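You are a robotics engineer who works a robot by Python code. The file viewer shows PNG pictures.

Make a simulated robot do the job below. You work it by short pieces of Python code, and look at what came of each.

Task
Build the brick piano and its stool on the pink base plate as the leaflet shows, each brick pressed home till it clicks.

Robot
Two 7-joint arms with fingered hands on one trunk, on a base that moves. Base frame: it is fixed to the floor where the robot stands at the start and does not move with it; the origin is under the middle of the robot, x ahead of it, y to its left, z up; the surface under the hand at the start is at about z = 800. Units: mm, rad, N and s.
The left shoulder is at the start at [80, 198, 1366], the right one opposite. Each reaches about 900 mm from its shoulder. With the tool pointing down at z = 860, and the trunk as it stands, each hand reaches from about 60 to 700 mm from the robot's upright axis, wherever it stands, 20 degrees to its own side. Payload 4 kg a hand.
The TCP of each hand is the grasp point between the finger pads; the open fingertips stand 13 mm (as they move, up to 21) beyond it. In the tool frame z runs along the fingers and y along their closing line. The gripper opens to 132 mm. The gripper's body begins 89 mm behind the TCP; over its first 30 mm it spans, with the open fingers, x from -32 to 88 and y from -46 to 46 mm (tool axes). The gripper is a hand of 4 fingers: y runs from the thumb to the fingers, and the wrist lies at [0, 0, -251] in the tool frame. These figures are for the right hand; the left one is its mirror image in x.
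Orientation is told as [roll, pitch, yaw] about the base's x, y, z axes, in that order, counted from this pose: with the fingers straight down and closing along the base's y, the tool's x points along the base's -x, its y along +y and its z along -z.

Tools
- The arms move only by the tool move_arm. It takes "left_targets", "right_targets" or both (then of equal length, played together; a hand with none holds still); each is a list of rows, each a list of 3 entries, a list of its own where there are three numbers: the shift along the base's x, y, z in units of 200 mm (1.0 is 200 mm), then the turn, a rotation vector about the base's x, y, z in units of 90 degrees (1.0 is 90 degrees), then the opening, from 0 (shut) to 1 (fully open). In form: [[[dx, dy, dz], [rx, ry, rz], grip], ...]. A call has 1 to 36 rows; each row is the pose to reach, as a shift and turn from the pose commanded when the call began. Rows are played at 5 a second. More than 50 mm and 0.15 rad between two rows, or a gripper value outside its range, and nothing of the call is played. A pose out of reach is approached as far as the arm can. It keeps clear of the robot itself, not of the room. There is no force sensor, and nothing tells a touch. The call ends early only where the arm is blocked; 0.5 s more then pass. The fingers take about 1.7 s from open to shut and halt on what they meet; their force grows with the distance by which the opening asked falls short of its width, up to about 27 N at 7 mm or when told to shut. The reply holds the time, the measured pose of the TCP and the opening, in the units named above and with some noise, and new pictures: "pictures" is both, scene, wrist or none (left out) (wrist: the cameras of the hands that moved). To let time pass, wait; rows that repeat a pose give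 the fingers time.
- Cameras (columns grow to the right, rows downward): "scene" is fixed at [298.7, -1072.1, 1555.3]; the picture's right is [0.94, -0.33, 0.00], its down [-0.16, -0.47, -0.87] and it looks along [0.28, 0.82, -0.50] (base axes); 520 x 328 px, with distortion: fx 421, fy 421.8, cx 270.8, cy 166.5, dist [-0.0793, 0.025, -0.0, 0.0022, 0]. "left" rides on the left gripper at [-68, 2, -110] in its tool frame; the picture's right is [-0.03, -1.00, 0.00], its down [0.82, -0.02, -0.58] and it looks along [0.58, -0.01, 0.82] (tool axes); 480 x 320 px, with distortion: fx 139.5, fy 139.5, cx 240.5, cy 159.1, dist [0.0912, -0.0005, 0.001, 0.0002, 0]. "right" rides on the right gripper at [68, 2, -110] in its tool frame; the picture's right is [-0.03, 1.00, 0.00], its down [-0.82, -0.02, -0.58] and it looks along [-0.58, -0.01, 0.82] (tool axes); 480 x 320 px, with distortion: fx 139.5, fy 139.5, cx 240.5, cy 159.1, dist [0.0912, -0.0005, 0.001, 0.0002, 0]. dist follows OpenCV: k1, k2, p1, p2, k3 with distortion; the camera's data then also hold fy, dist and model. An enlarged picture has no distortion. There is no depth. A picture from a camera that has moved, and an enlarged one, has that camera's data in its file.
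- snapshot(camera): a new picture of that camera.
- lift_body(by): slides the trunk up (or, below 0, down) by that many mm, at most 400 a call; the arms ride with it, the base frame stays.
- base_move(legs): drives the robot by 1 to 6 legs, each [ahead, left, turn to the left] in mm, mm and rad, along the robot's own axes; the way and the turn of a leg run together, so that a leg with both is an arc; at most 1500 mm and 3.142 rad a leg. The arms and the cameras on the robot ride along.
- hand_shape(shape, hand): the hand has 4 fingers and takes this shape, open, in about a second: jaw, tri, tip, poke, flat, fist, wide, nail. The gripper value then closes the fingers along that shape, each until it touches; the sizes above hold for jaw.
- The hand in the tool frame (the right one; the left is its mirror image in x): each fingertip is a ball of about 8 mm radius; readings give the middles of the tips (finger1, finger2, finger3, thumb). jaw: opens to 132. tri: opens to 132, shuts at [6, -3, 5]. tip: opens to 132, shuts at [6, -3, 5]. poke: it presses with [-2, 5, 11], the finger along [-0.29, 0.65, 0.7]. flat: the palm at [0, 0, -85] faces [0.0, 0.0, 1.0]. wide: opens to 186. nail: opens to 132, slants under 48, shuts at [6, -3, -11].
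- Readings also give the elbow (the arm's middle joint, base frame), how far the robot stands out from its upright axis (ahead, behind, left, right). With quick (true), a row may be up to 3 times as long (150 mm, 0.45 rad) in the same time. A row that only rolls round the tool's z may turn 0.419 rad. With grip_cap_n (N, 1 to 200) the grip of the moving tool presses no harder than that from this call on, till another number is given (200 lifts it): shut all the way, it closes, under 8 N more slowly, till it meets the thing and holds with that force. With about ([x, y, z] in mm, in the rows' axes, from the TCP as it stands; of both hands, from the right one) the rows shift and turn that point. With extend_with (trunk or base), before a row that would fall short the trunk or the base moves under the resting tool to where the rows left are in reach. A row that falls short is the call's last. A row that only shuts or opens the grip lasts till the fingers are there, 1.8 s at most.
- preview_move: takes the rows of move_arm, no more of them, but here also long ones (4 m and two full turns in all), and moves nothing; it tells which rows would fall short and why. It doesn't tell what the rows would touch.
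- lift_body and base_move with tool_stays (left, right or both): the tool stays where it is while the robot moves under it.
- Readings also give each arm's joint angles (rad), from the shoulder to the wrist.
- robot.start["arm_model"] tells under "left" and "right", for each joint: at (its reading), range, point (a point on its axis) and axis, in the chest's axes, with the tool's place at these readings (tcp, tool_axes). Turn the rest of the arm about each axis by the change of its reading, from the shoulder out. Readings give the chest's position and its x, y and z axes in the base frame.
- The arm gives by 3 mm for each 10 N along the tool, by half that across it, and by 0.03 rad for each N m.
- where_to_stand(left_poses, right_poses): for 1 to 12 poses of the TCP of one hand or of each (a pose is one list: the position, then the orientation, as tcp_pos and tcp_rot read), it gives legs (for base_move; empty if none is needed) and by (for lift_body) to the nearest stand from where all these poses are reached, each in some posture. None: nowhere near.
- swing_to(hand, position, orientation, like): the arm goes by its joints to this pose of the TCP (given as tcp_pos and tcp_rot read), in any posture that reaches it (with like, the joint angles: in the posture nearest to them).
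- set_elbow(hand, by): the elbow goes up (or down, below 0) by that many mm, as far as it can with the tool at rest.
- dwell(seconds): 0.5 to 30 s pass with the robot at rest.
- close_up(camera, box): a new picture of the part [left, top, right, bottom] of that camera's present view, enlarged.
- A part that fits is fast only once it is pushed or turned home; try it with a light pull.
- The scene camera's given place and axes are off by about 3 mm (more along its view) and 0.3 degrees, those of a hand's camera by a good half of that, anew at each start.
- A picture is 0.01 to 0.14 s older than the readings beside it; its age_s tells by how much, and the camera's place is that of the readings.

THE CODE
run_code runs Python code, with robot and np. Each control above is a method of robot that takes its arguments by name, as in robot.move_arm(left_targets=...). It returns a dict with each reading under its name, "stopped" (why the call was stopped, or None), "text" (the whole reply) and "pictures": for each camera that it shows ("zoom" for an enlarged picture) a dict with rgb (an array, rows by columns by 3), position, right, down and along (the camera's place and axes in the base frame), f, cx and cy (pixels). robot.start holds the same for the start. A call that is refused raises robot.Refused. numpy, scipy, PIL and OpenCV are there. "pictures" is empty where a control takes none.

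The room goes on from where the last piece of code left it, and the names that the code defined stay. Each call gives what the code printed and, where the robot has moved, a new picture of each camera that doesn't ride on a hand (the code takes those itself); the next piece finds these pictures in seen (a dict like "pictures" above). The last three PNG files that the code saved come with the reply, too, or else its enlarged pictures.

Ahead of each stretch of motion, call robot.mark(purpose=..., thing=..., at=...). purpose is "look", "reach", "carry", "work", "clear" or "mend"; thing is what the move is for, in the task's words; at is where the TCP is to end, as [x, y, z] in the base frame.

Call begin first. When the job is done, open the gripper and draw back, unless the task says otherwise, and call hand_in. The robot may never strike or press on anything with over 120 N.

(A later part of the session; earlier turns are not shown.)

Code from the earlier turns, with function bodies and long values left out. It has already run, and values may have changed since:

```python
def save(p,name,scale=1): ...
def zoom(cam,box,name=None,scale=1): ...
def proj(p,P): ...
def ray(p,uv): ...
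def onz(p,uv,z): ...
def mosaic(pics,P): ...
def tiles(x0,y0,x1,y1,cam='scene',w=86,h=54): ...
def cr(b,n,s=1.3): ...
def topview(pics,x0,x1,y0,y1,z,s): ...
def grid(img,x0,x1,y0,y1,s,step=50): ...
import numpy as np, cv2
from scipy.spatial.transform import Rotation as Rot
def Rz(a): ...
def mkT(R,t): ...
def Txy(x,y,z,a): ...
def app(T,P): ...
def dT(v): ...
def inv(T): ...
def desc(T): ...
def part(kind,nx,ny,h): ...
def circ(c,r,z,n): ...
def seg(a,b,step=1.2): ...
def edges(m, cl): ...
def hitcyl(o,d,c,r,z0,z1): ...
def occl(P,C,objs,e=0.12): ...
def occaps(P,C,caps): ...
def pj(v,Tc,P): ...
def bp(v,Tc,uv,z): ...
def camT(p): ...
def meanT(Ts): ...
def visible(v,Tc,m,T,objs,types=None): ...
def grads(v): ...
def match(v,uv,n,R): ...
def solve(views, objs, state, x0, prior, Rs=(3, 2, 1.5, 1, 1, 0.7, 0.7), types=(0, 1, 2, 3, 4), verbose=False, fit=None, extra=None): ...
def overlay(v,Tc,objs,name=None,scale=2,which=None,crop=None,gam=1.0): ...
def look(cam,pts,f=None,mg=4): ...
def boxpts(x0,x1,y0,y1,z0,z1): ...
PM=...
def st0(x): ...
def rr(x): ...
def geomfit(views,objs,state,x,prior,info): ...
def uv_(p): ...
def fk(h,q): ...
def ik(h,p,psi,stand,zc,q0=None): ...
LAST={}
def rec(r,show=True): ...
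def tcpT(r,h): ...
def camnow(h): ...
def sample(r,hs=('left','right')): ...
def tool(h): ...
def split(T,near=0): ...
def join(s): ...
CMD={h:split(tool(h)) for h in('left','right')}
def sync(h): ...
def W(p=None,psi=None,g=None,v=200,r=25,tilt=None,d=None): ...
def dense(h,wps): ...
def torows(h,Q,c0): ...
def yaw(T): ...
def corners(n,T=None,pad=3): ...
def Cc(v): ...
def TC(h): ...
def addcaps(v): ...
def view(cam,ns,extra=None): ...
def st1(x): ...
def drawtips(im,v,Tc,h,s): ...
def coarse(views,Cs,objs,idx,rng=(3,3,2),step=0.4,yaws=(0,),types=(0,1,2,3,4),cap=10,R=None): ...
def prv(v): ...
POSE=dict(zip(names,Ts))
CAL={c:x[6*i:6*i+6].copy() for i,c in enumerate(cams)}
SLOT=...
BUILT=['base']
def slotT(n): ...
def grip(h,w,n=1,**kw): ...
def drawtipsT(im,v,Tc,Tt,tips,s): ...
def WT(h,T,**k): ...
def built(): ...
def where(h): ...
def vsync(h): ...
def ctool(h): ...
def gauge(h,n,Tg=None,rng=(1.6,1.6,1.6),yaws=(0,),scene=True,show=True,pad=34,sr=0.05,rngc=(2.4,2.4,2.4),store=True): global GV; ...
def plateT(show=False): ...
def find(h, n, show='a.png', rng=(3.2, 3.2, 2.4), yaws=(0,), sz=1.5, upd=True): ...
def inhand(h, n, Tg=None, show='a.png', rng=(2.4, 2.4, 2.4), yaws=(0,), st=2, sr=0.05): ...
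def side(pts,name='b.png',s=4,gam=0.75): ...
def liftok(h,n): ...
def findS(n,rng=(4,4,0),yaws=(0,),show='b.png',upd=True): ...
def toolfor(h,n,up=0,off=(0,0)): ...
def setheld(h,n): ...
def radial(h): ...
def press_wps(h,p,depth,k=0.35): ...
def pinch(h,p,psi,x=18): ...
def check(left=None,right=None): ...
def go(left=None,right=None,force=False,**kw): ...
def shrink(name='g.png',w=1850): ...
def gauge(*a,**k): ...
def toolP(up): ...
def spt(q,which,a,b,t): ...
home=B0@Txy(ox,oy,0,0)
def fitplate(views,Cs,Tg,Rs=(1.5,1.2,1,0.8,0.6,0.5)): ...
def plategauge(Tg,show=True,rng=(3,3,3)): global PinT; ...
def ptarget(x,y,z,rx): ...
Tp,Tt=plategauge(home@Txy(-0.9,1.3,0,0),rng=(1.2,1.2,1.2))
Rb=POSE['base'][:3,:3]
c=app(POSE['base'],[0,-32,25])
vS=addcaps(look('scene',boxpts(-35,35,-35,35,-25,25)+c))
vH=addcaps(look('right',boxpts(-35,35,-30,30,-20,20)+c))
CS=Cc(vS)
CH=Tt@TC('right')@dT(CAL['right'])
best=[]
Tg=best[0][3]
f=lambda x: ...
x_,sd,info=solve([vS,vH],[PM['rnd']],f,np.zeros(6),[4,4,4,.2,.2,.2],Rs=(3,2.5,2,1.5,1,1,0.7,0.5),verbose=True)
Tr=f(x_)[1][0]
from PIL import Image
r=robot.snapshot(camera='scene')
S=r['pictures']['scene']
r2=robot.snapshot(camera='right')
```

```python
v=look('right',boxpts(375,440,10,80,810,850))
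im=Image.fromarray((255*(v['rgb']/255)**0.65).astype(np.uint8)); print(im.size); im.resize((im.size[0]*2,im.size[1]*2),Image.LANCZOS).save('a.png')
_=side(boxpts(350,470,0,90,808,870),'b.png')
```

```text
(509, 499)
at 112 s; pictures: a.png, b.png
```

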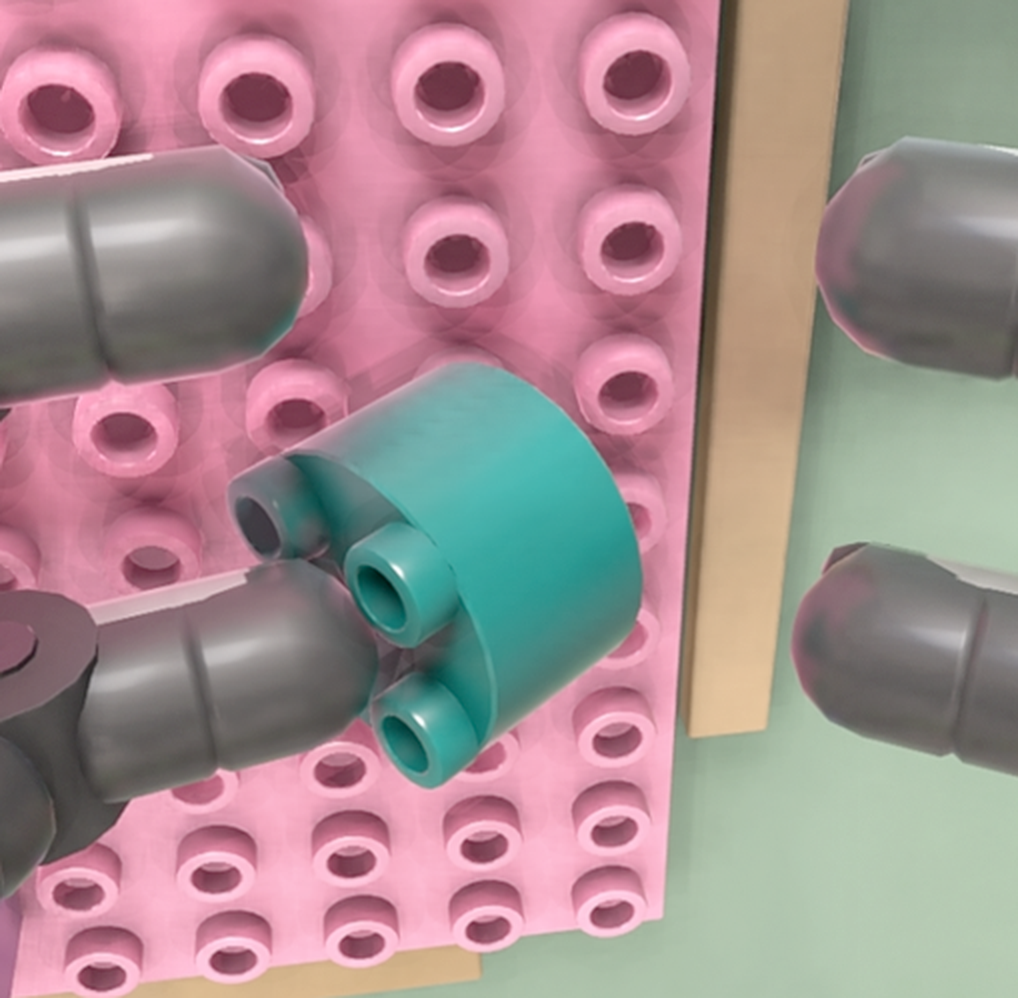

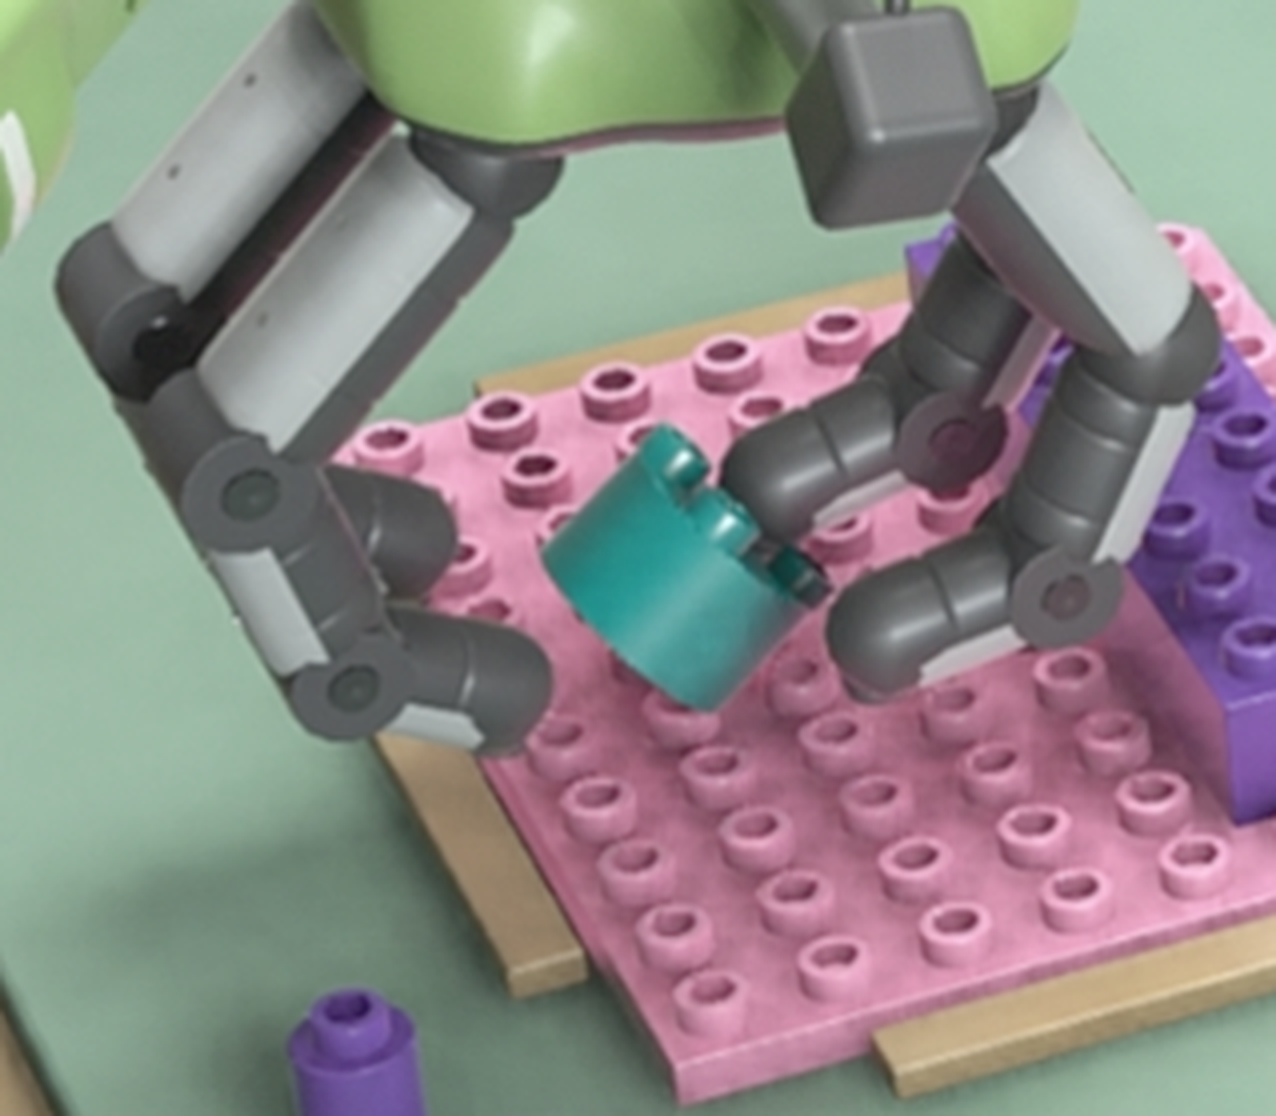

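```python
print(desc(inv(POSE['base'])@Tr), desc(POSE['base']), desc(home))
print(PM['rnd'].keys(), {k:v for k,v in PM['rnd'].items() if np.isscalar(v)})
```

```text
p=[0.73 -44.10 17.77] rpy=[-50.96 3.85 3.88] p=[447.46 51.40 807.99] rpy=[0.00 0.00 -81.83] p=[446.47 50.55 807.99] rpy=[0.00 0.00 -81.83]
dict_keys(['kind', 'nx', 'ny', 'h', 'studs']) {'kind': 'round', 'nx': 2, 'ny': 2, 'h': 19.2}
at 112 s; pictures: none, as the robot has not moved
```

```python
E=gauge('right','rnd',Tr,rng=(1.2,1.2,1.2),sr=0.1,store=False,show='all',pad=30)
Tr=GV[2]; print(desc(inv(POSE['base'])@Tr))
Tt=join(vsync('right')); 
for f in LAST['right_fingertips']: print(np.round(app(inv(POSE['base'])@Tt,np.array(f)),1), np.round(app(inv(Tr)@Tt,np.array(f)),1))
```

```text
GAUGE rnd off slot (right,back,up): p=[0.91 4.05 11.72] rpy=[-5.07 -50.01 -82.74] sd [0.27 0.29 0.25] [0.53 0.47 0.94] score 0.90
    [('right', 190, 198, 0.1), ('scene', 142, 197, 0.33)] scene shift [ 0.12  0.02 -0.  ]
    vision - cmd [ 1.73 -0.31  1.17] [-0.15 -0.41 -0.22]
    in tool p=[19.51 -5.88 -9.67] rpy=[-41.67 0.96 -177.66]
p=[0.91 -43.95 18.12] rpy=[-50.12 3.26 3.37]
    vision - cmd [ 1.73 -0.31  1.17] [-0.15 -0.41 -0.22]
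[ 40.6 -71.9  42.3] [ 36.5 -39.6  -6.4]
[  3.3 -72.5  43.5] [ -0.7 -37.8  -5.8]
[  3.  -18.9  34.5] [ 2.6  3.3 29.7]
[ 39.5 -19.6  33.6] [39.   0.5 28.3]
at 112 s; pictures: g.png
```

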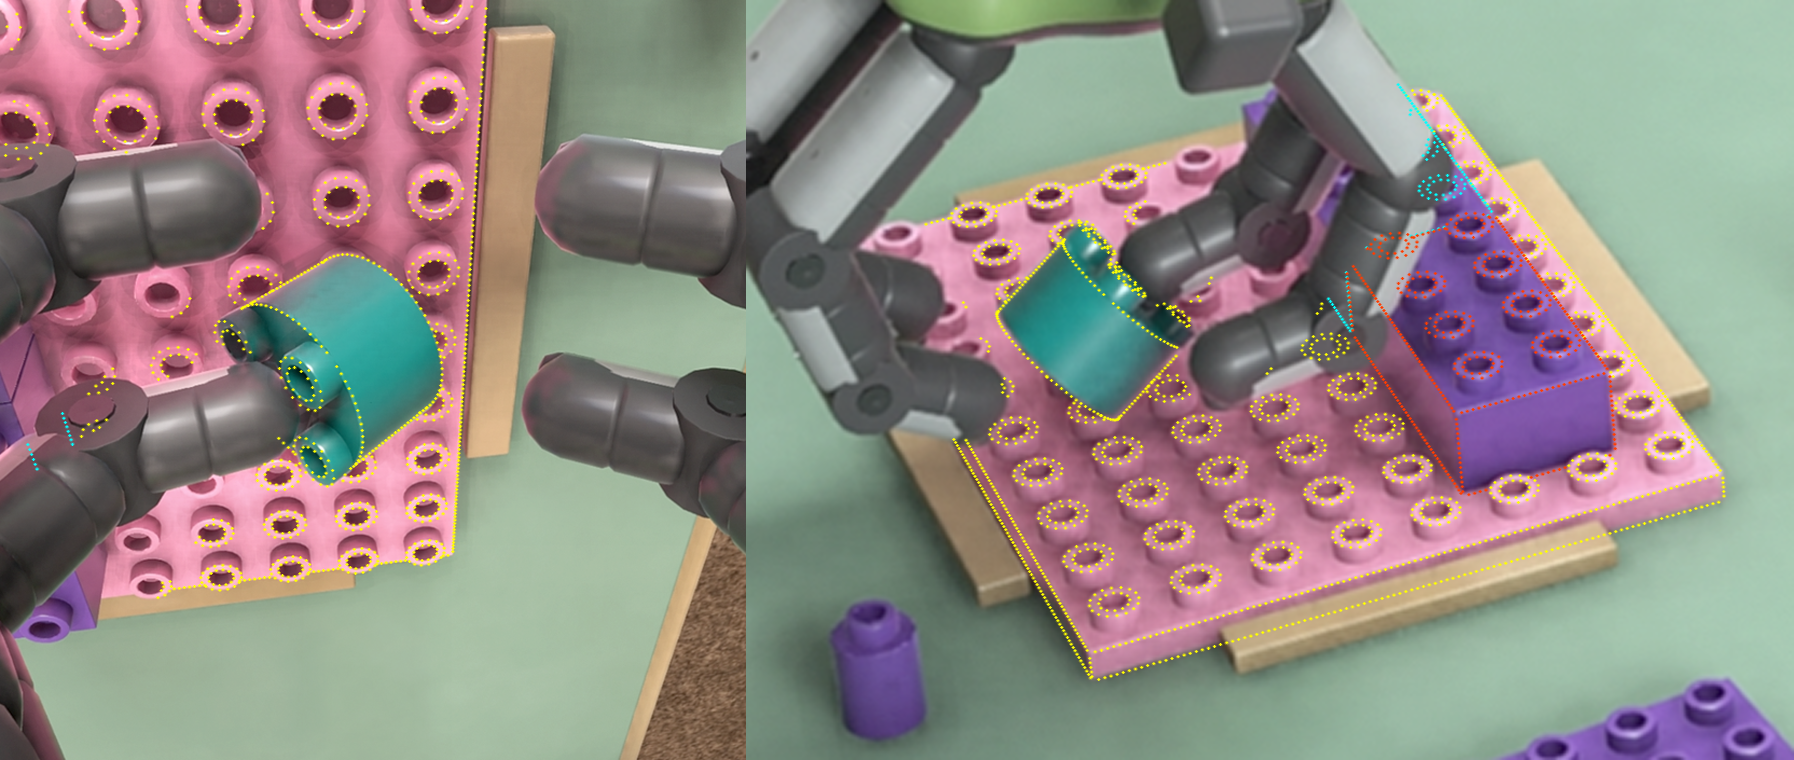

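```python
def dpl(r=0,b=0,u=0): return Rb@np.array([r,b,u],float)
p0=CMD['right'][:3].copy()
robot.mark(purpose='mend',thing='teal round brick',at=list(p0+dpl(-0.5,-12,2.6)))
go(right=[W(p0+dpl(-0.2,-6,2.0),v=25,r=3),W(p0+dpl(-0.5,-12,2.6),v=25)])
def tiltT(y,z,a,x=0.5,ps=3): return POSE['base']@mkT(Rot.from_euler('xyz',[a,0,ps],degrees=True).as_matrix(),[x,y,z])
_=side(boxpts(350,470,0,90,808,870),'b.png')
v=look('right',boxpts(375,440,10,80,810,850))
im=Image.fromarray((255*(v['rgb']/255)**0.65).astype(np.uint8)); im.resize((im.size[0]*2,im.size[1]*2),Image.LANCZOS).save('a.png')
```

```text
right t=113.0 rows 3 at [392.34  24.23 839.42] psi 99.60 tilt [0.6  8.76] | err [3.02 1.18 2.13] mm [-0.08 -0.39 -0.14] deg | w 35.9 elbow [217.0, -195.1, 1022.3]
at 113 s; pictures: scene, b.png, a.png
```

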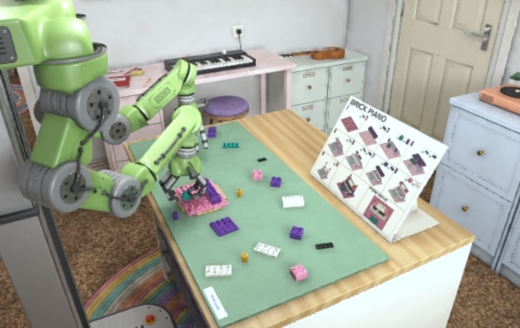

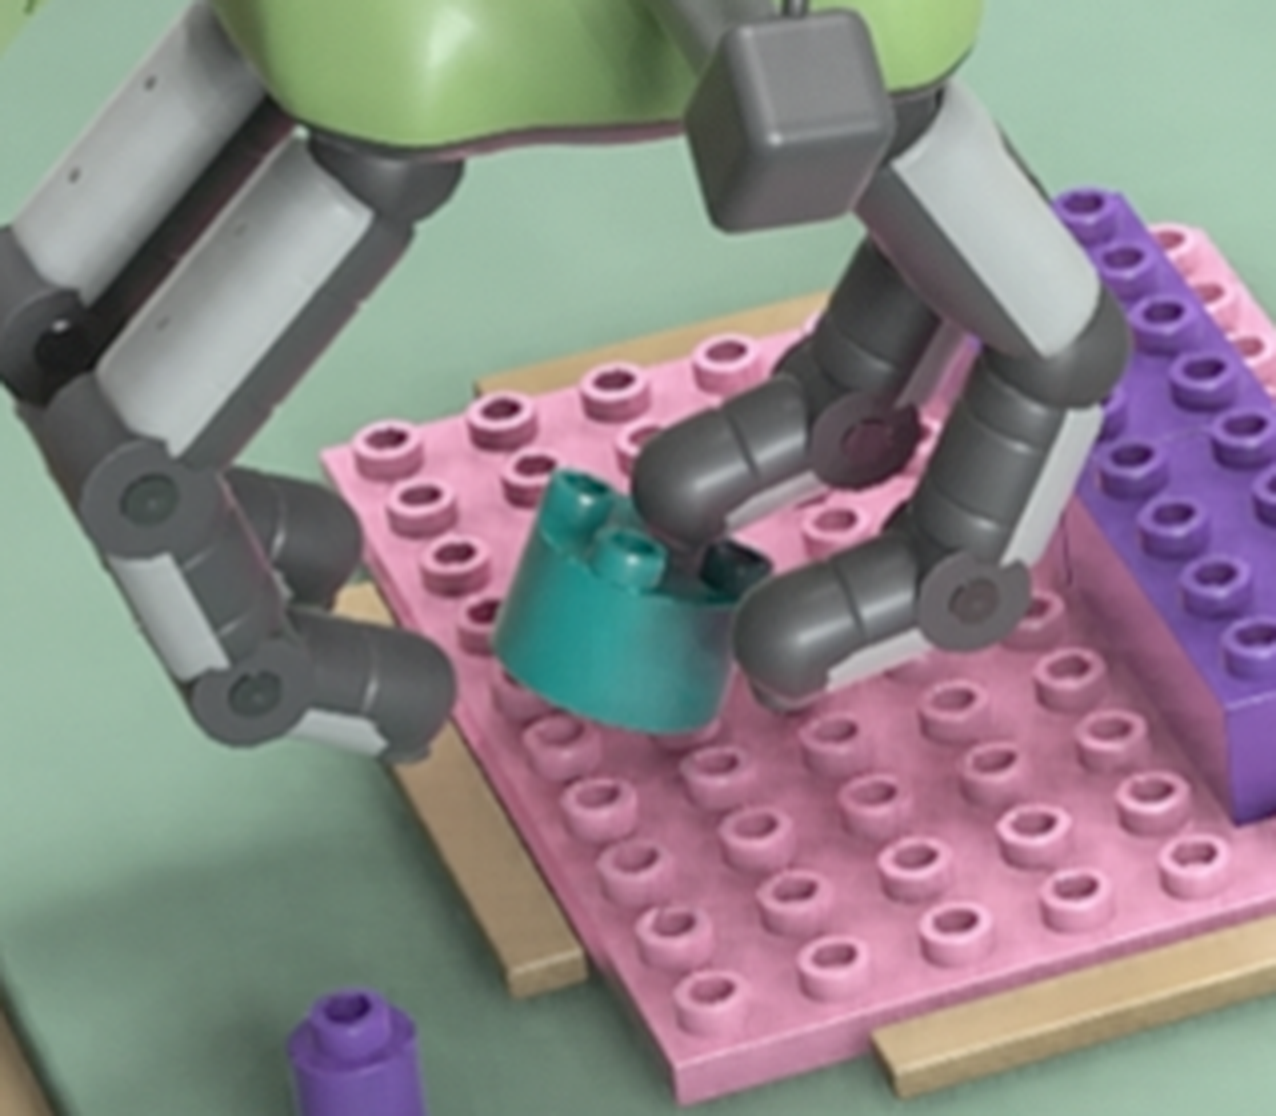

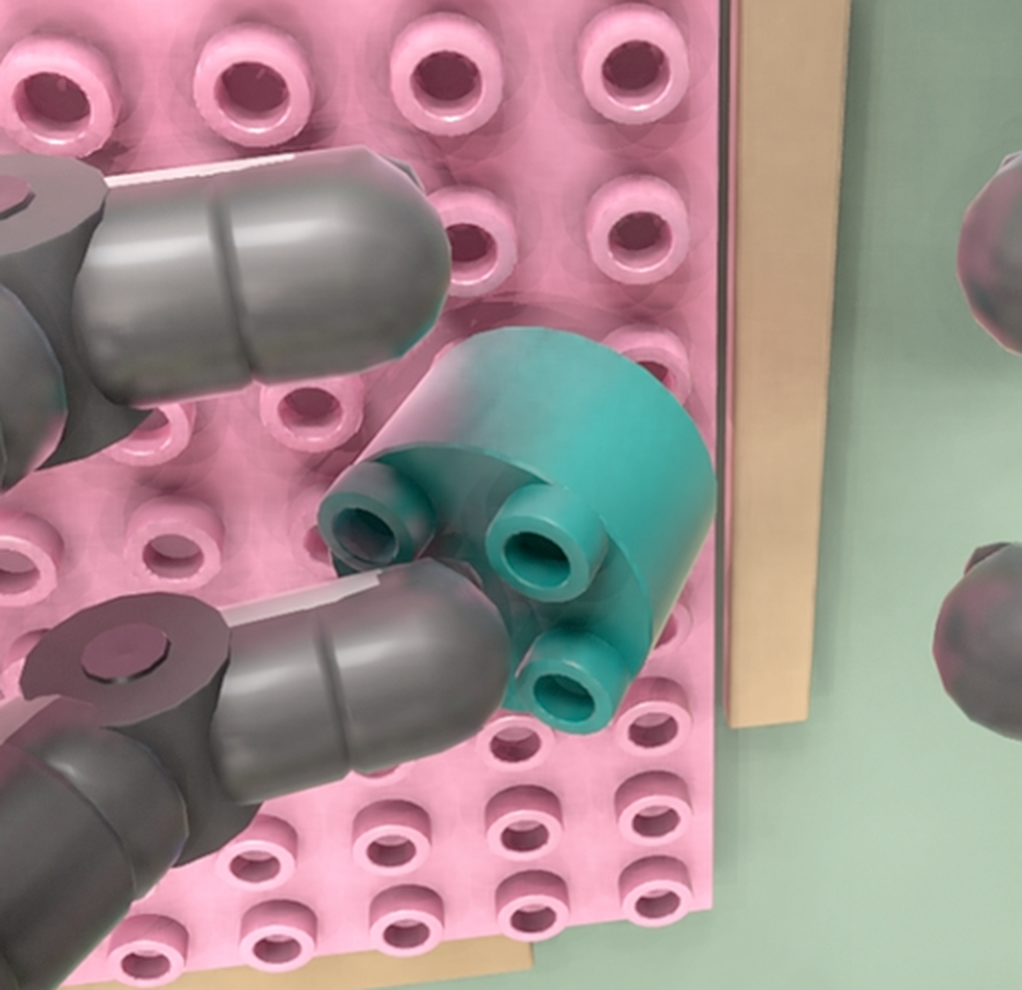

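```python
def rgauge(Tg,**k):
    global Tr,Tt
    k.setdefault('rng',(2.4,2.4,2.4)); k.setdefault('sr',0.15)
    E=gauge('right','rnd',Tg,store=False,show=True,pad=30,**k)
    Tr=GV[2]; print('rnd in plate',desc(inv(POSE['base'])@Tr))
    Tt=join(vsync('right')); 
    for f in LAST['right_fingertips']: print(np.round(app(inv(POSE['base'])@Tt,np.array(f)),1), np.round(app(inv(Tr)@Tt,np.array(f)),1))
rgauge(tiltT(-48.5,12.5,-23))
```

```text
GAUGE rnd off slot (right,back,up): p=[1.09 0.61 6.56] rpy=[-1.71 -25.22 -84.73] sd [0.29 0.19 0.33] [0.46 0.48 0.64] score 0.84
    [('right', 189, 197, 0.07), ('scene', 149, 185, 0.43)] scene shift [ 0.15 -0.02 -0.  ]
    vision - cmd [ 1.82 -0.35  1.48] [-0.12 -0.35 -0.11]
    in tool p=[18.38 -15.49 -16.36] rpy=[-16.78 -0.95 -176.87]
rnd in plate p=[1.09 -47.39 12.96] rpy=[-25.23 1.55 4.55]
    vision - cmd [ 1.82 -0.35  1.48] [-0.12 -0.35 -0.11]
[ 40.2 -83.8  45.2] [ 35.2 -49.8  13.3]
[  2.9 -84.5  46.4] [ -2.  -47.8  14.4]
[  2.  -33.8  37.9] [ 1.4  1.5 28.4]
[ 39.  -31.4  36.5] [38.4  1.2 27.7]
at 113 s; pictures: g.png
```

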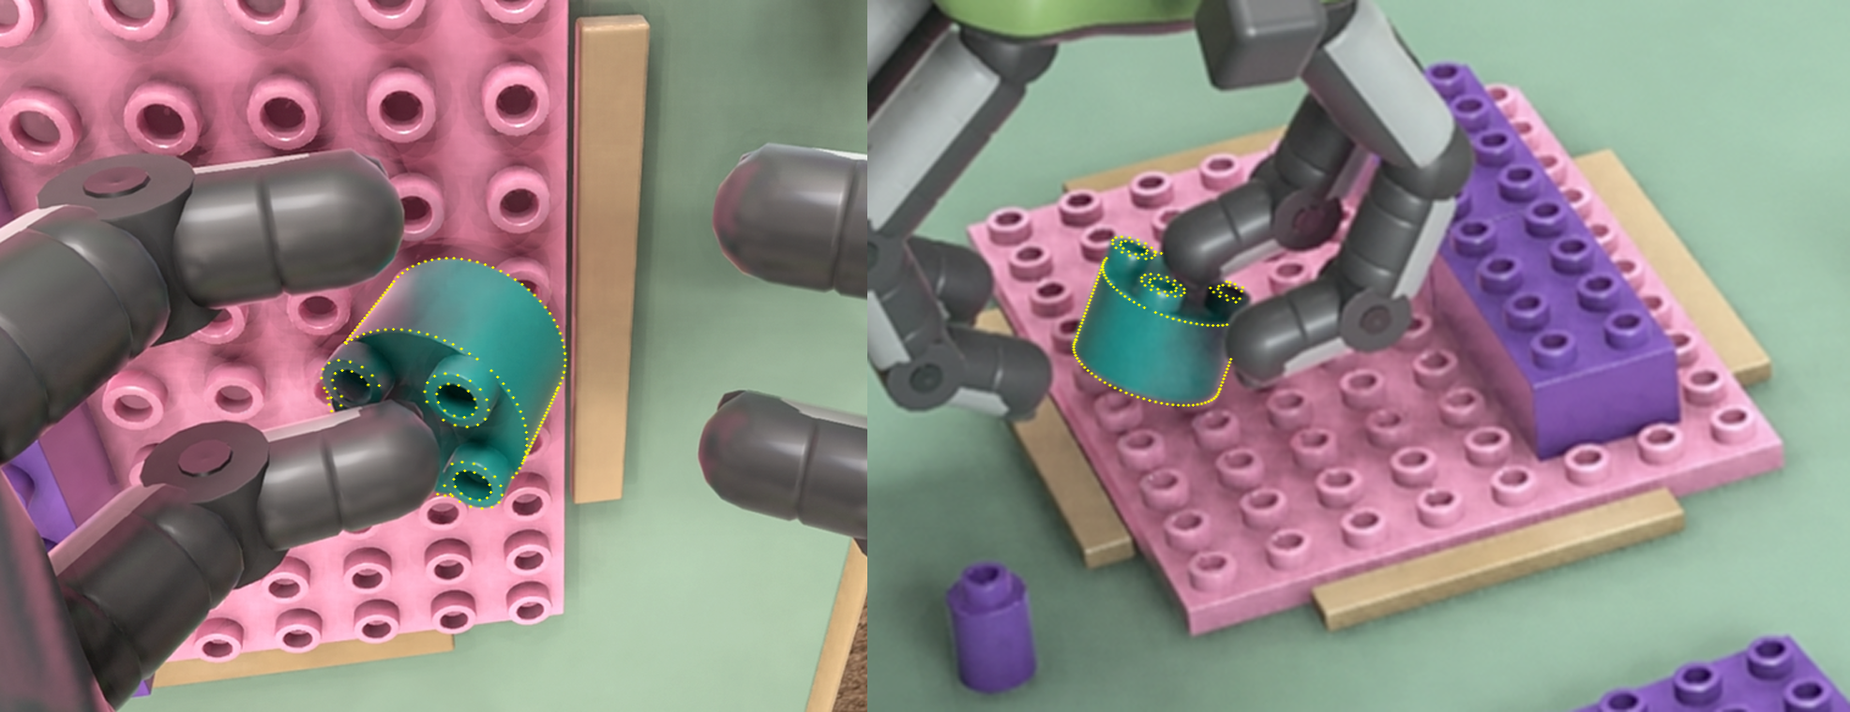

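```python
p0=CMD['right'][:3].copy()
robot.mark(purpose='mend',thing='teal round brick',at=list(p0+dpl(0,3,9)))
go(right=[W(p0+dpl(0,2.0,4),v=25,r=2),W(p0+dpl(0,3,9),v=25)])
_=side(boxpts(350,470,0,90,808,870),'b.png')
v=look('right',boxpts(375,440,10,80,810,850))
im=Image.fromarray((255*(v['rgb']/255)**0.65).astype(np.uint8)); im.resize((im.size[0]*2,im.size[1]*2),Image.LANCZOS).save('a.png')
print(LAST['right_fingertips'])
```

```text
right t=114.0 rows 2 at [392.02  24.96 847.05] psi 99.58 tilt [0.46 8.78] | err [-0.27  1.49  0.76] mm [-0.22 -0.37 -0.15] deg | w 36.2 elbow [216.4, -192.6, 1029.6]
[[18.7, 26.4, -11.3], [-18.6, 26.2, -11.2], [-17.8, -27.2, -9.3], [19.0, -26.7, -10.5]]
at 114 s; pictures: scene, b.png, a.png
```

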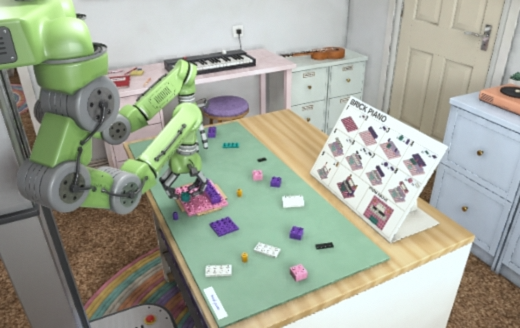

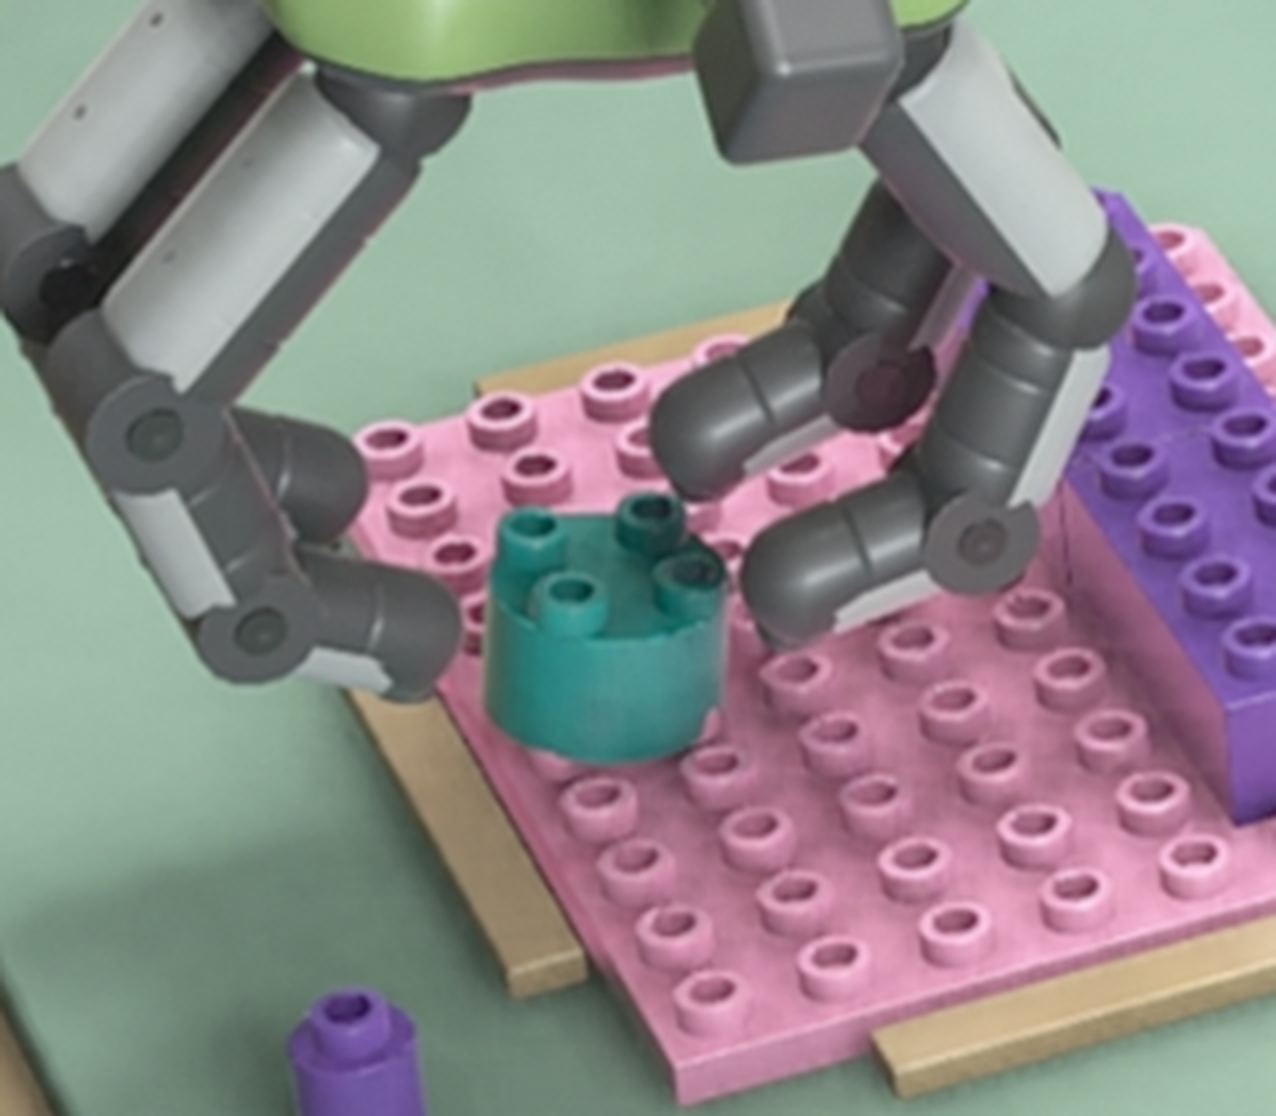

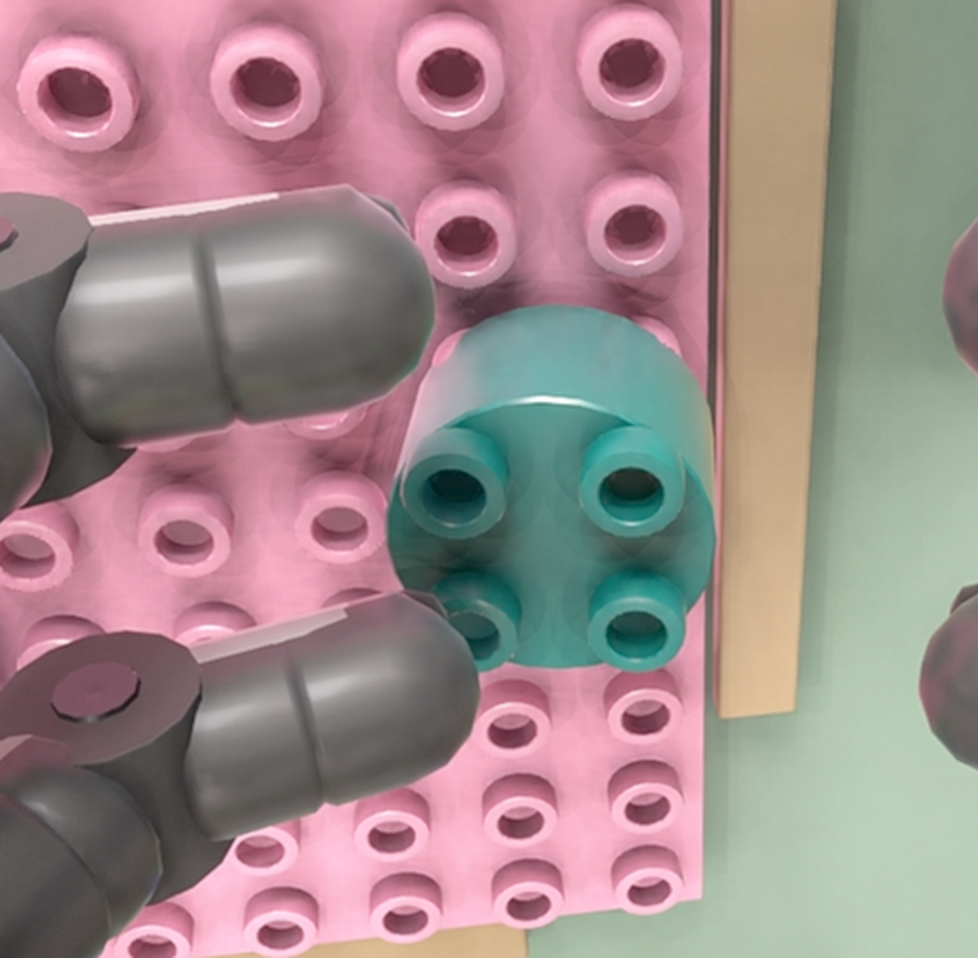

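```python
rgauge(tiltT(-48,9,-2,x=0,ps=0),sr=0.08)
```

```text
GAUGE rnd off slot (right,back,up): p=[-0.06 0.19 2.43] rpy=[-0.91 -4.34 -91.14] sd [0.3  0.15 0.4 ] [0.57 0.66 0.92] score 0.74
    [('right', 167, 233, 0.13), ('scene', 165, 254, 0.32)] scene shift [ 0.16  0.01 -0.  ]
    vision - cmd [0.54 0.06 0.52] [-0.27 -0.36 -0.11]
    in tool p=[18.65 -15.15 -28.68] rpy=[4.33 -0.58 177.37]
rnd in plate p=[-0.06 -47.81 8.83] rpy=[-4.34 0.91 -1.20]
    vision - cmd [0.54 0.06 0.52] [-0.27 -0.36 -0.11]
[ 39.6 -82.   53.3] [ 39.6 -36.7  42.5]
[  2.3 -82.7  54.4] [  2.4 -38.2  42.9]
[  1.6 -30.2  44.5] [ 0.7 14.9 37. ]
[ 38.4 -29.6  44.6] [37.5 16.2 37.7]
at 114 s; pictures: g.png
```

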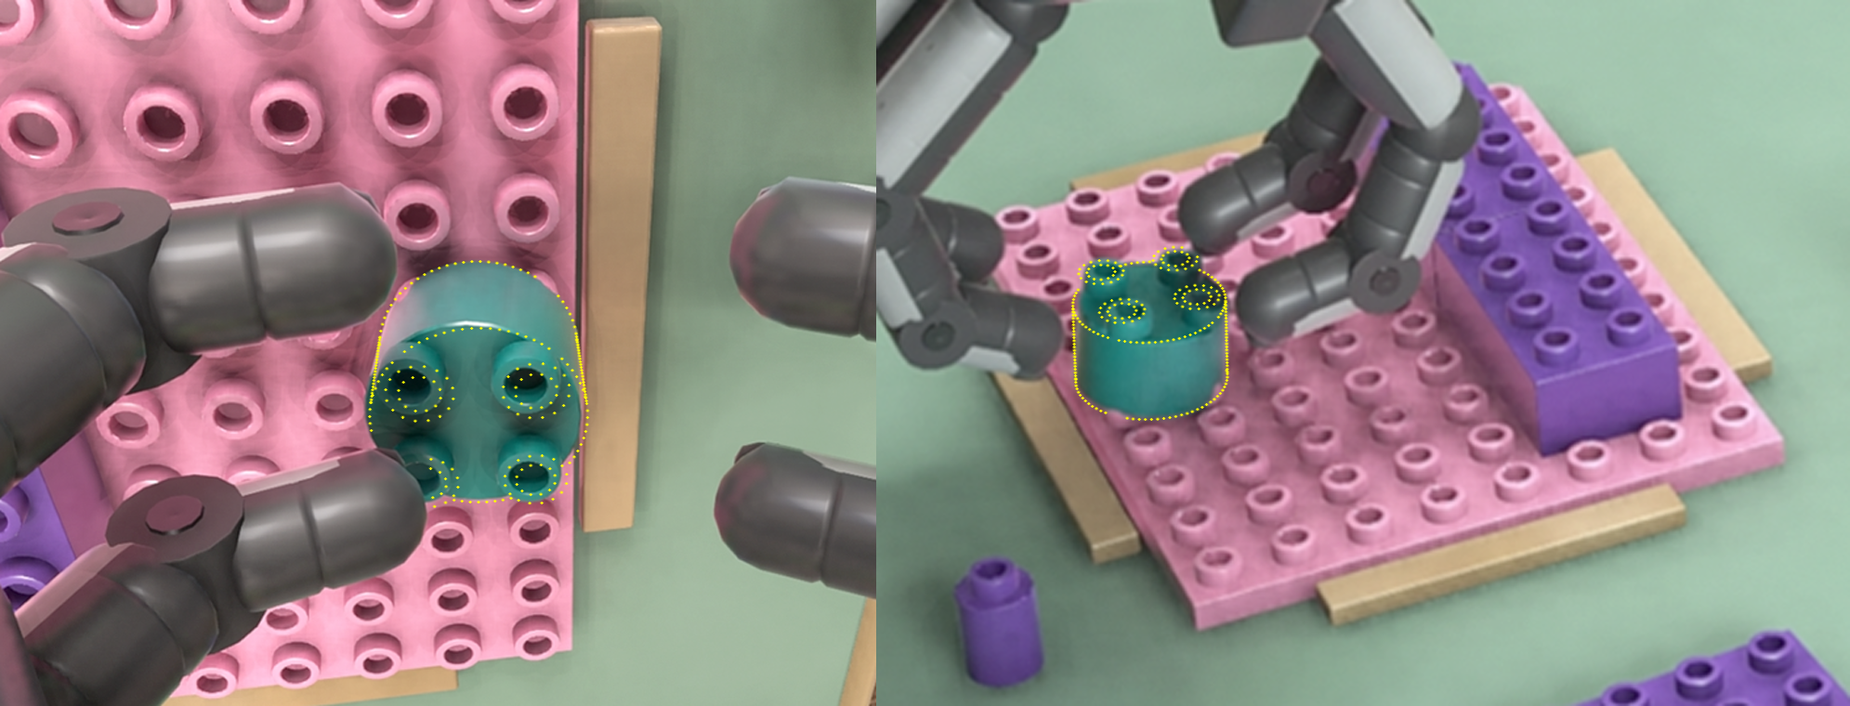

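```python
CMD['right']=vsync('right')
psi=np.degrees(np.radians(yaw(POSE['base'])))+180-45; print(psi)
c=slotT('rnd')[:3,3]
hov=pinch('right',c+[0,0,23.5+2+5],psi,x=-18); print(hov)
robot.mark(purpose='mend',thing='teal round brick',at=list(hov))
go(right=[W(hov+[0,0,3],psi=psi+12,tilt=[0,0.03],g=16,v=80,r=3),W(hov,psi=psi,tilt=[0,0],g=10.6,v=40)],grip_cap_n=200)
rgauge(Tr,sr=0.08,rng=(1.2,1.2,1.6))
```

```text
vision - cmd [0.54 0.06 0.52] [-0.27 -0.36 -0.11]
53.1681777086163
[389.1607185   30.1724574  844.88522276]
right t=115.8 rows 7 at [389.86  32.52 844.63] psi 52.80 tilt [ 0.22 -0.17] | err [ 0.7   2.35 -0.25] mm [ 0.22 -0.17 -0.37] deg | w 10.3 elbow [204.6, -199.0, 1003.1]
GAUGE rnd off slot (right,back,up): p=[-0.49 0.16 1.87] rpy=[-3.28 -8.06 -89.36] sd [0.36 0.34 0.48] [0.57 0.58 0.61] score 0.66
    [('right', 169, 174, 0.07), ('scene', 50, 118, 0.37)] scene shift [ 0.13 -0.01 -0.  ]
    vision - cmd [-0.4   0.83 -0.09] [ 0.15 -0.25 -0.4 ]
    in tool p=[17.91 -0.40 -28.62] rpy=[-8.34 3.13 -134.44]
rnd in plate p=[-0.49 -47.84 8.27] rpy=[-8.07 3.24 0.18]
    vision - cmd [-0.4   0.83 -0.09] [ 0.15 -0.25 -0.4 ]
[ 15.1 -83.6  47.6] [ 13.2 -41.1  34.7]
[-10.1 -57.   47.9] [-11.9 -14.5  37.3]
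[  8.6 -38.5  48.5] [ 6.9  3.5 41.6]
[ 34.3 -64.6  47.5] [ 32.5 -22.5  38.4]
at 116 s; pictures: scene, g.png
```

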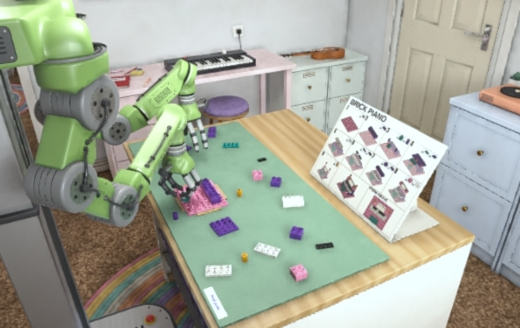

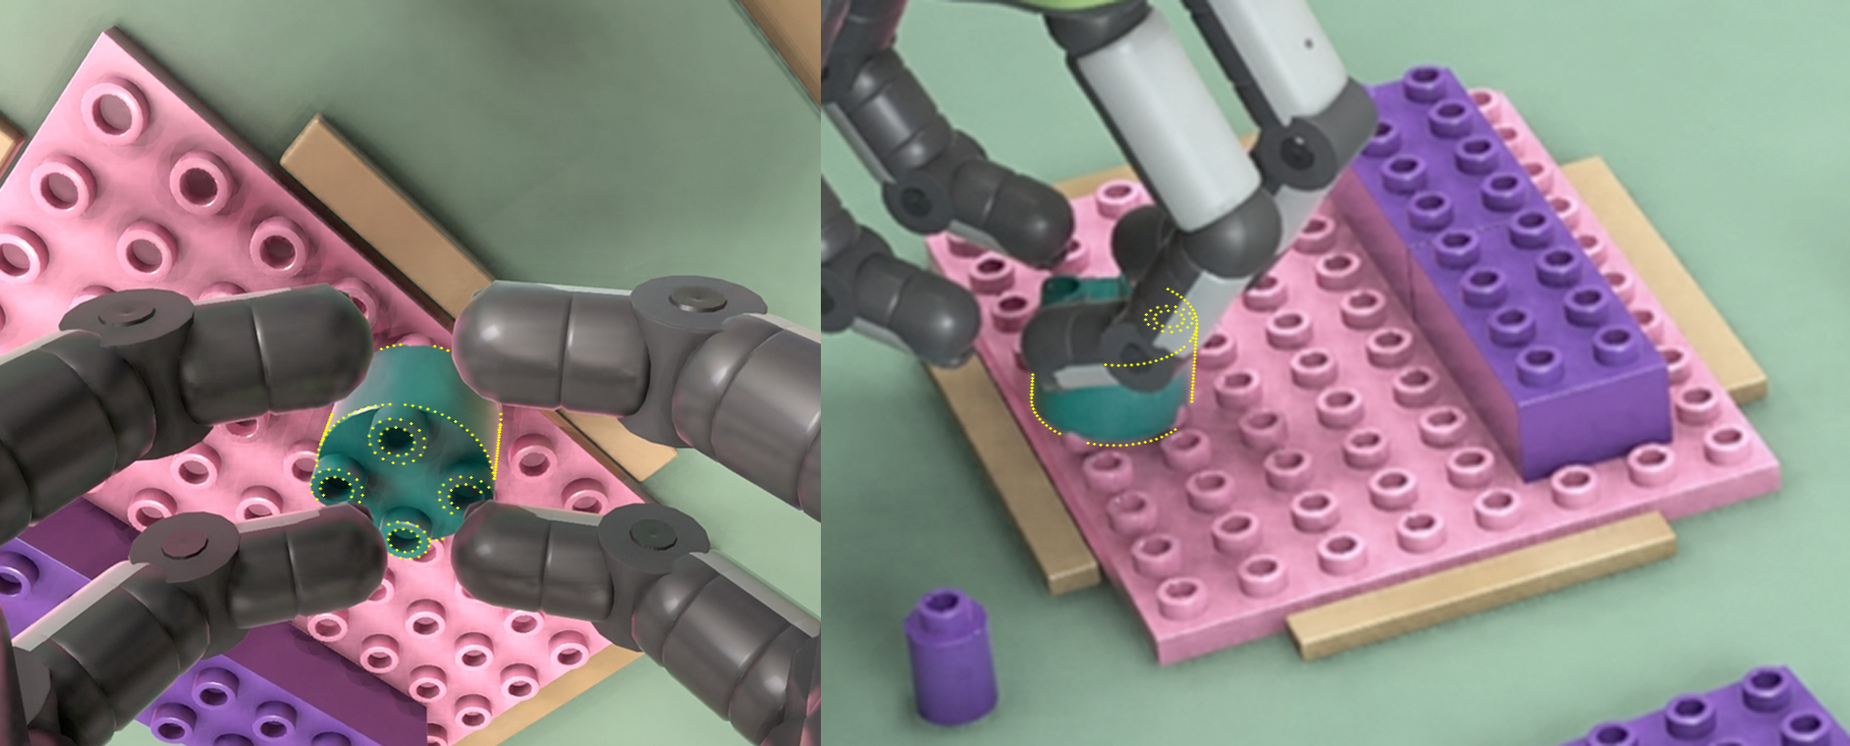

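```python
CMD['right']=vsync('right')
pc=pinch('right',c+dpl(0,0.4,23.5-2),psi,x=-18); print(pc)
robot.mark(purpose='work',thing='teal round brick',at=list(pc-[0,0,9]))
go(right=[W(pc+[0,0,2.5],psi=psi,tilt=[0,0],v=40,r=1)]+press_wps('right',pc,9,k=0.3))
print(LAST['right_fingertips'])
rgauge(slotT('rnd')@Txy(0,0,0.5,0),sr=0.03,rng=(1.2,1.2,1.6))
```

```text
vision - cmd [-0.4   0.83 -0.09] [ 0.15 -0.25 -0.4 ]
[389.55666062  30.22928907 835.88522276]
right t=117.1 rows 4 at [388.61  31.15 833.88] psi 53.54 tilt [0.73 0.01] | err [0.73 3.04 7.  ] mm [0.73 0.01 0.37] deg | w 10.8 elbow [204.5, -205.5, 996.7]
[[18.3, 13.5, -10.9], [-17.9, 12.9, -12.4], [-17.3, -13.5, -12.4], [18.3, -13.5, -10.8]]
GAUGE rnd off slot (right,back,up): p=[-0.34 0.26 0.47] rpy=[-0.37 1.11 -0.13] sd [0.26 0.24 0.43] [0.47 0.5  0.63] score 0.83
    [('right', 164, 171, 0.08), ('scene', 58, 89, 0.37)] scene shift [ 0.12  0.03 -0.  ]
    vision - cmd [-0.56  1.03  7.52] [0.61 0.07 0.36]
    in tool p=[20.19 -1.06 -19.71] rpy=[0.49 0.39 -45.49]
rnd in plate p=[-0.34 -47.74 6.87] rpy=[1.11 0.37 89.87]
    vision - cmd [-0.56  1.03  7.52] [0.61 0.07 0.36]
[ 17.1 -85.2  37.3] [-37.6 -17.   30.5]
[ -8.2 -59.3  39.1] [-11.8   8.4  32. ]
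[ 10.8 -40.9  38.9] [  6.6 -10.5  32.2]
[ 36.1 -65.9  37. ] [-18.3 -35.9  30.7]
at 117 s; pictures: scene, g.png
```

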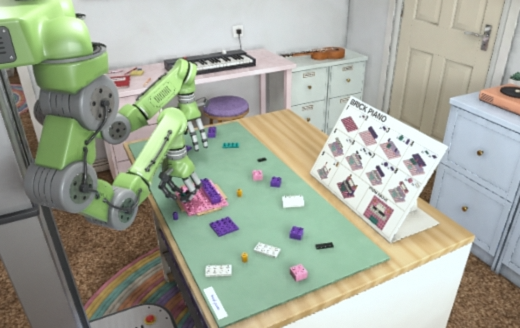

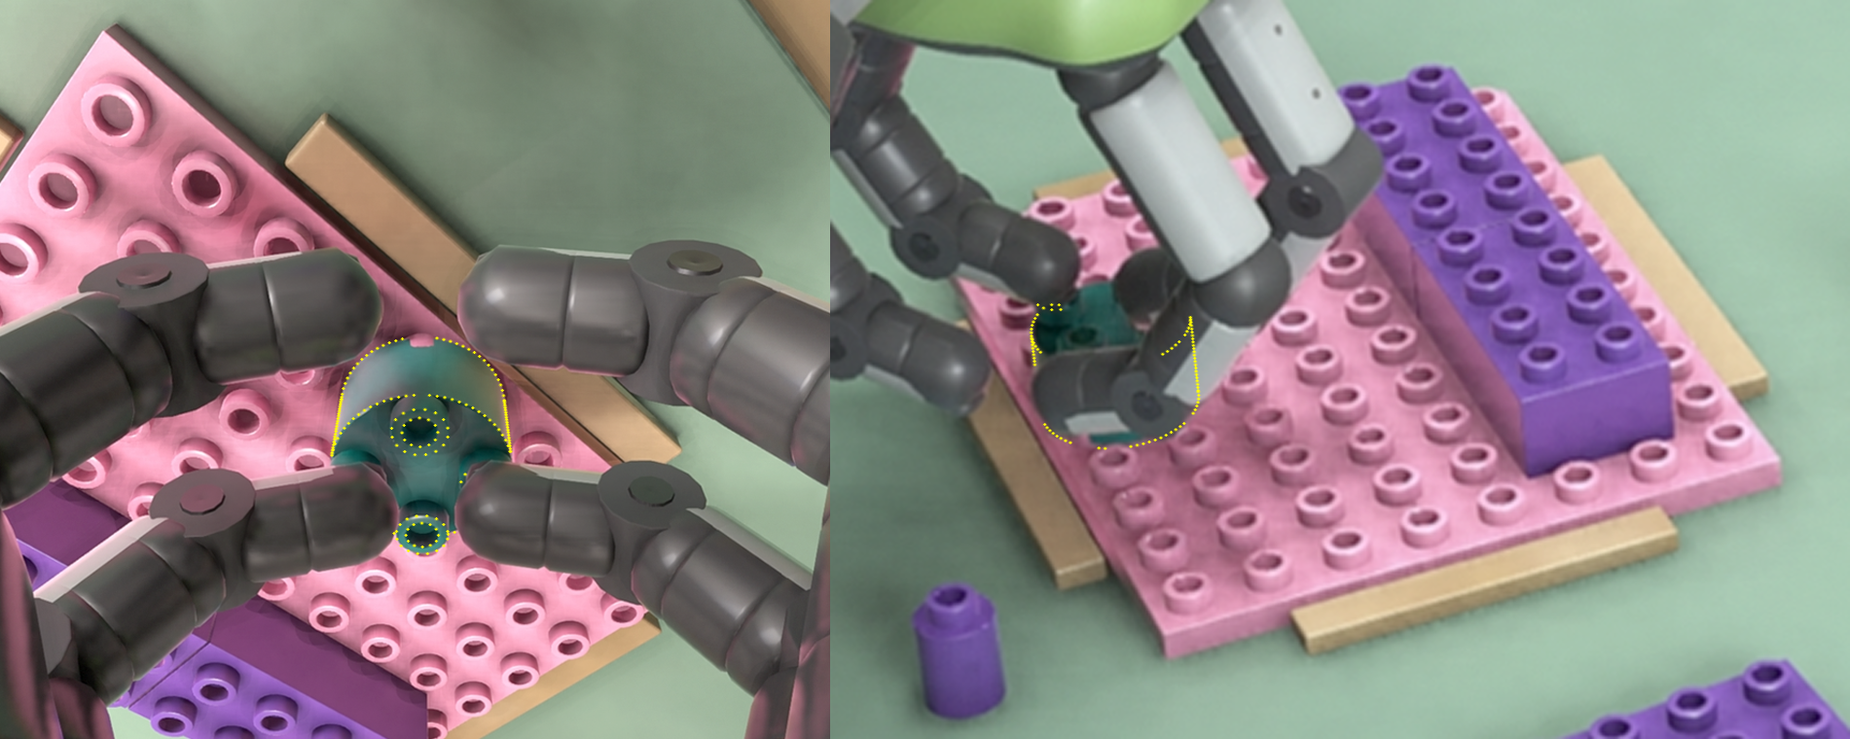

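```python
robot.mark(purpose='clear',thing='teal round brick',at=list(pc+[0,0,14]))
go(right=[W(pc+[0,0,1],v=40,r=1),W(pc+[0,0,14],v=60)])
BUILT.append('rnd') if 'rnd' not in BUILT else None
E=gauge('right','rnd',slotT('rnd'),sr=0.03,rng=(1.2,1.2,1.6),store=True,show='all',pad=40)
```

```text
right t=118.2 rows 3 at [389.75  30.89 849.85] psi 53.41 tilt [0.22 0.21] | err [ 0.2   0.66 -0.04] mm [0.22 0.21 0.24] deg | w 10.4 elbow [204.8, -200.3, 1005.1]
GAUGE rnd off slot (right,back,up): p=[-0.16 0.22 -0.17] rpy=[0.57 -0.30 -0.03] sd [0.38 0.4  0.51] [0.69 0.67 0.52] score 0.82
    [('right', 181, 187, 0.06), ('scene', 59, 122, 0.45)] scene shift [ 0.09  0.   -0.  ]
    vision - cmd [-0.91 -0.56  0.53] [0.18 0.24 0.2 ]
    in tool p=[18.99 -0.41 -36.20] rpy=[-0.51 -0.78 -45.23]
at 118 s; pictures: scene, g.png
```

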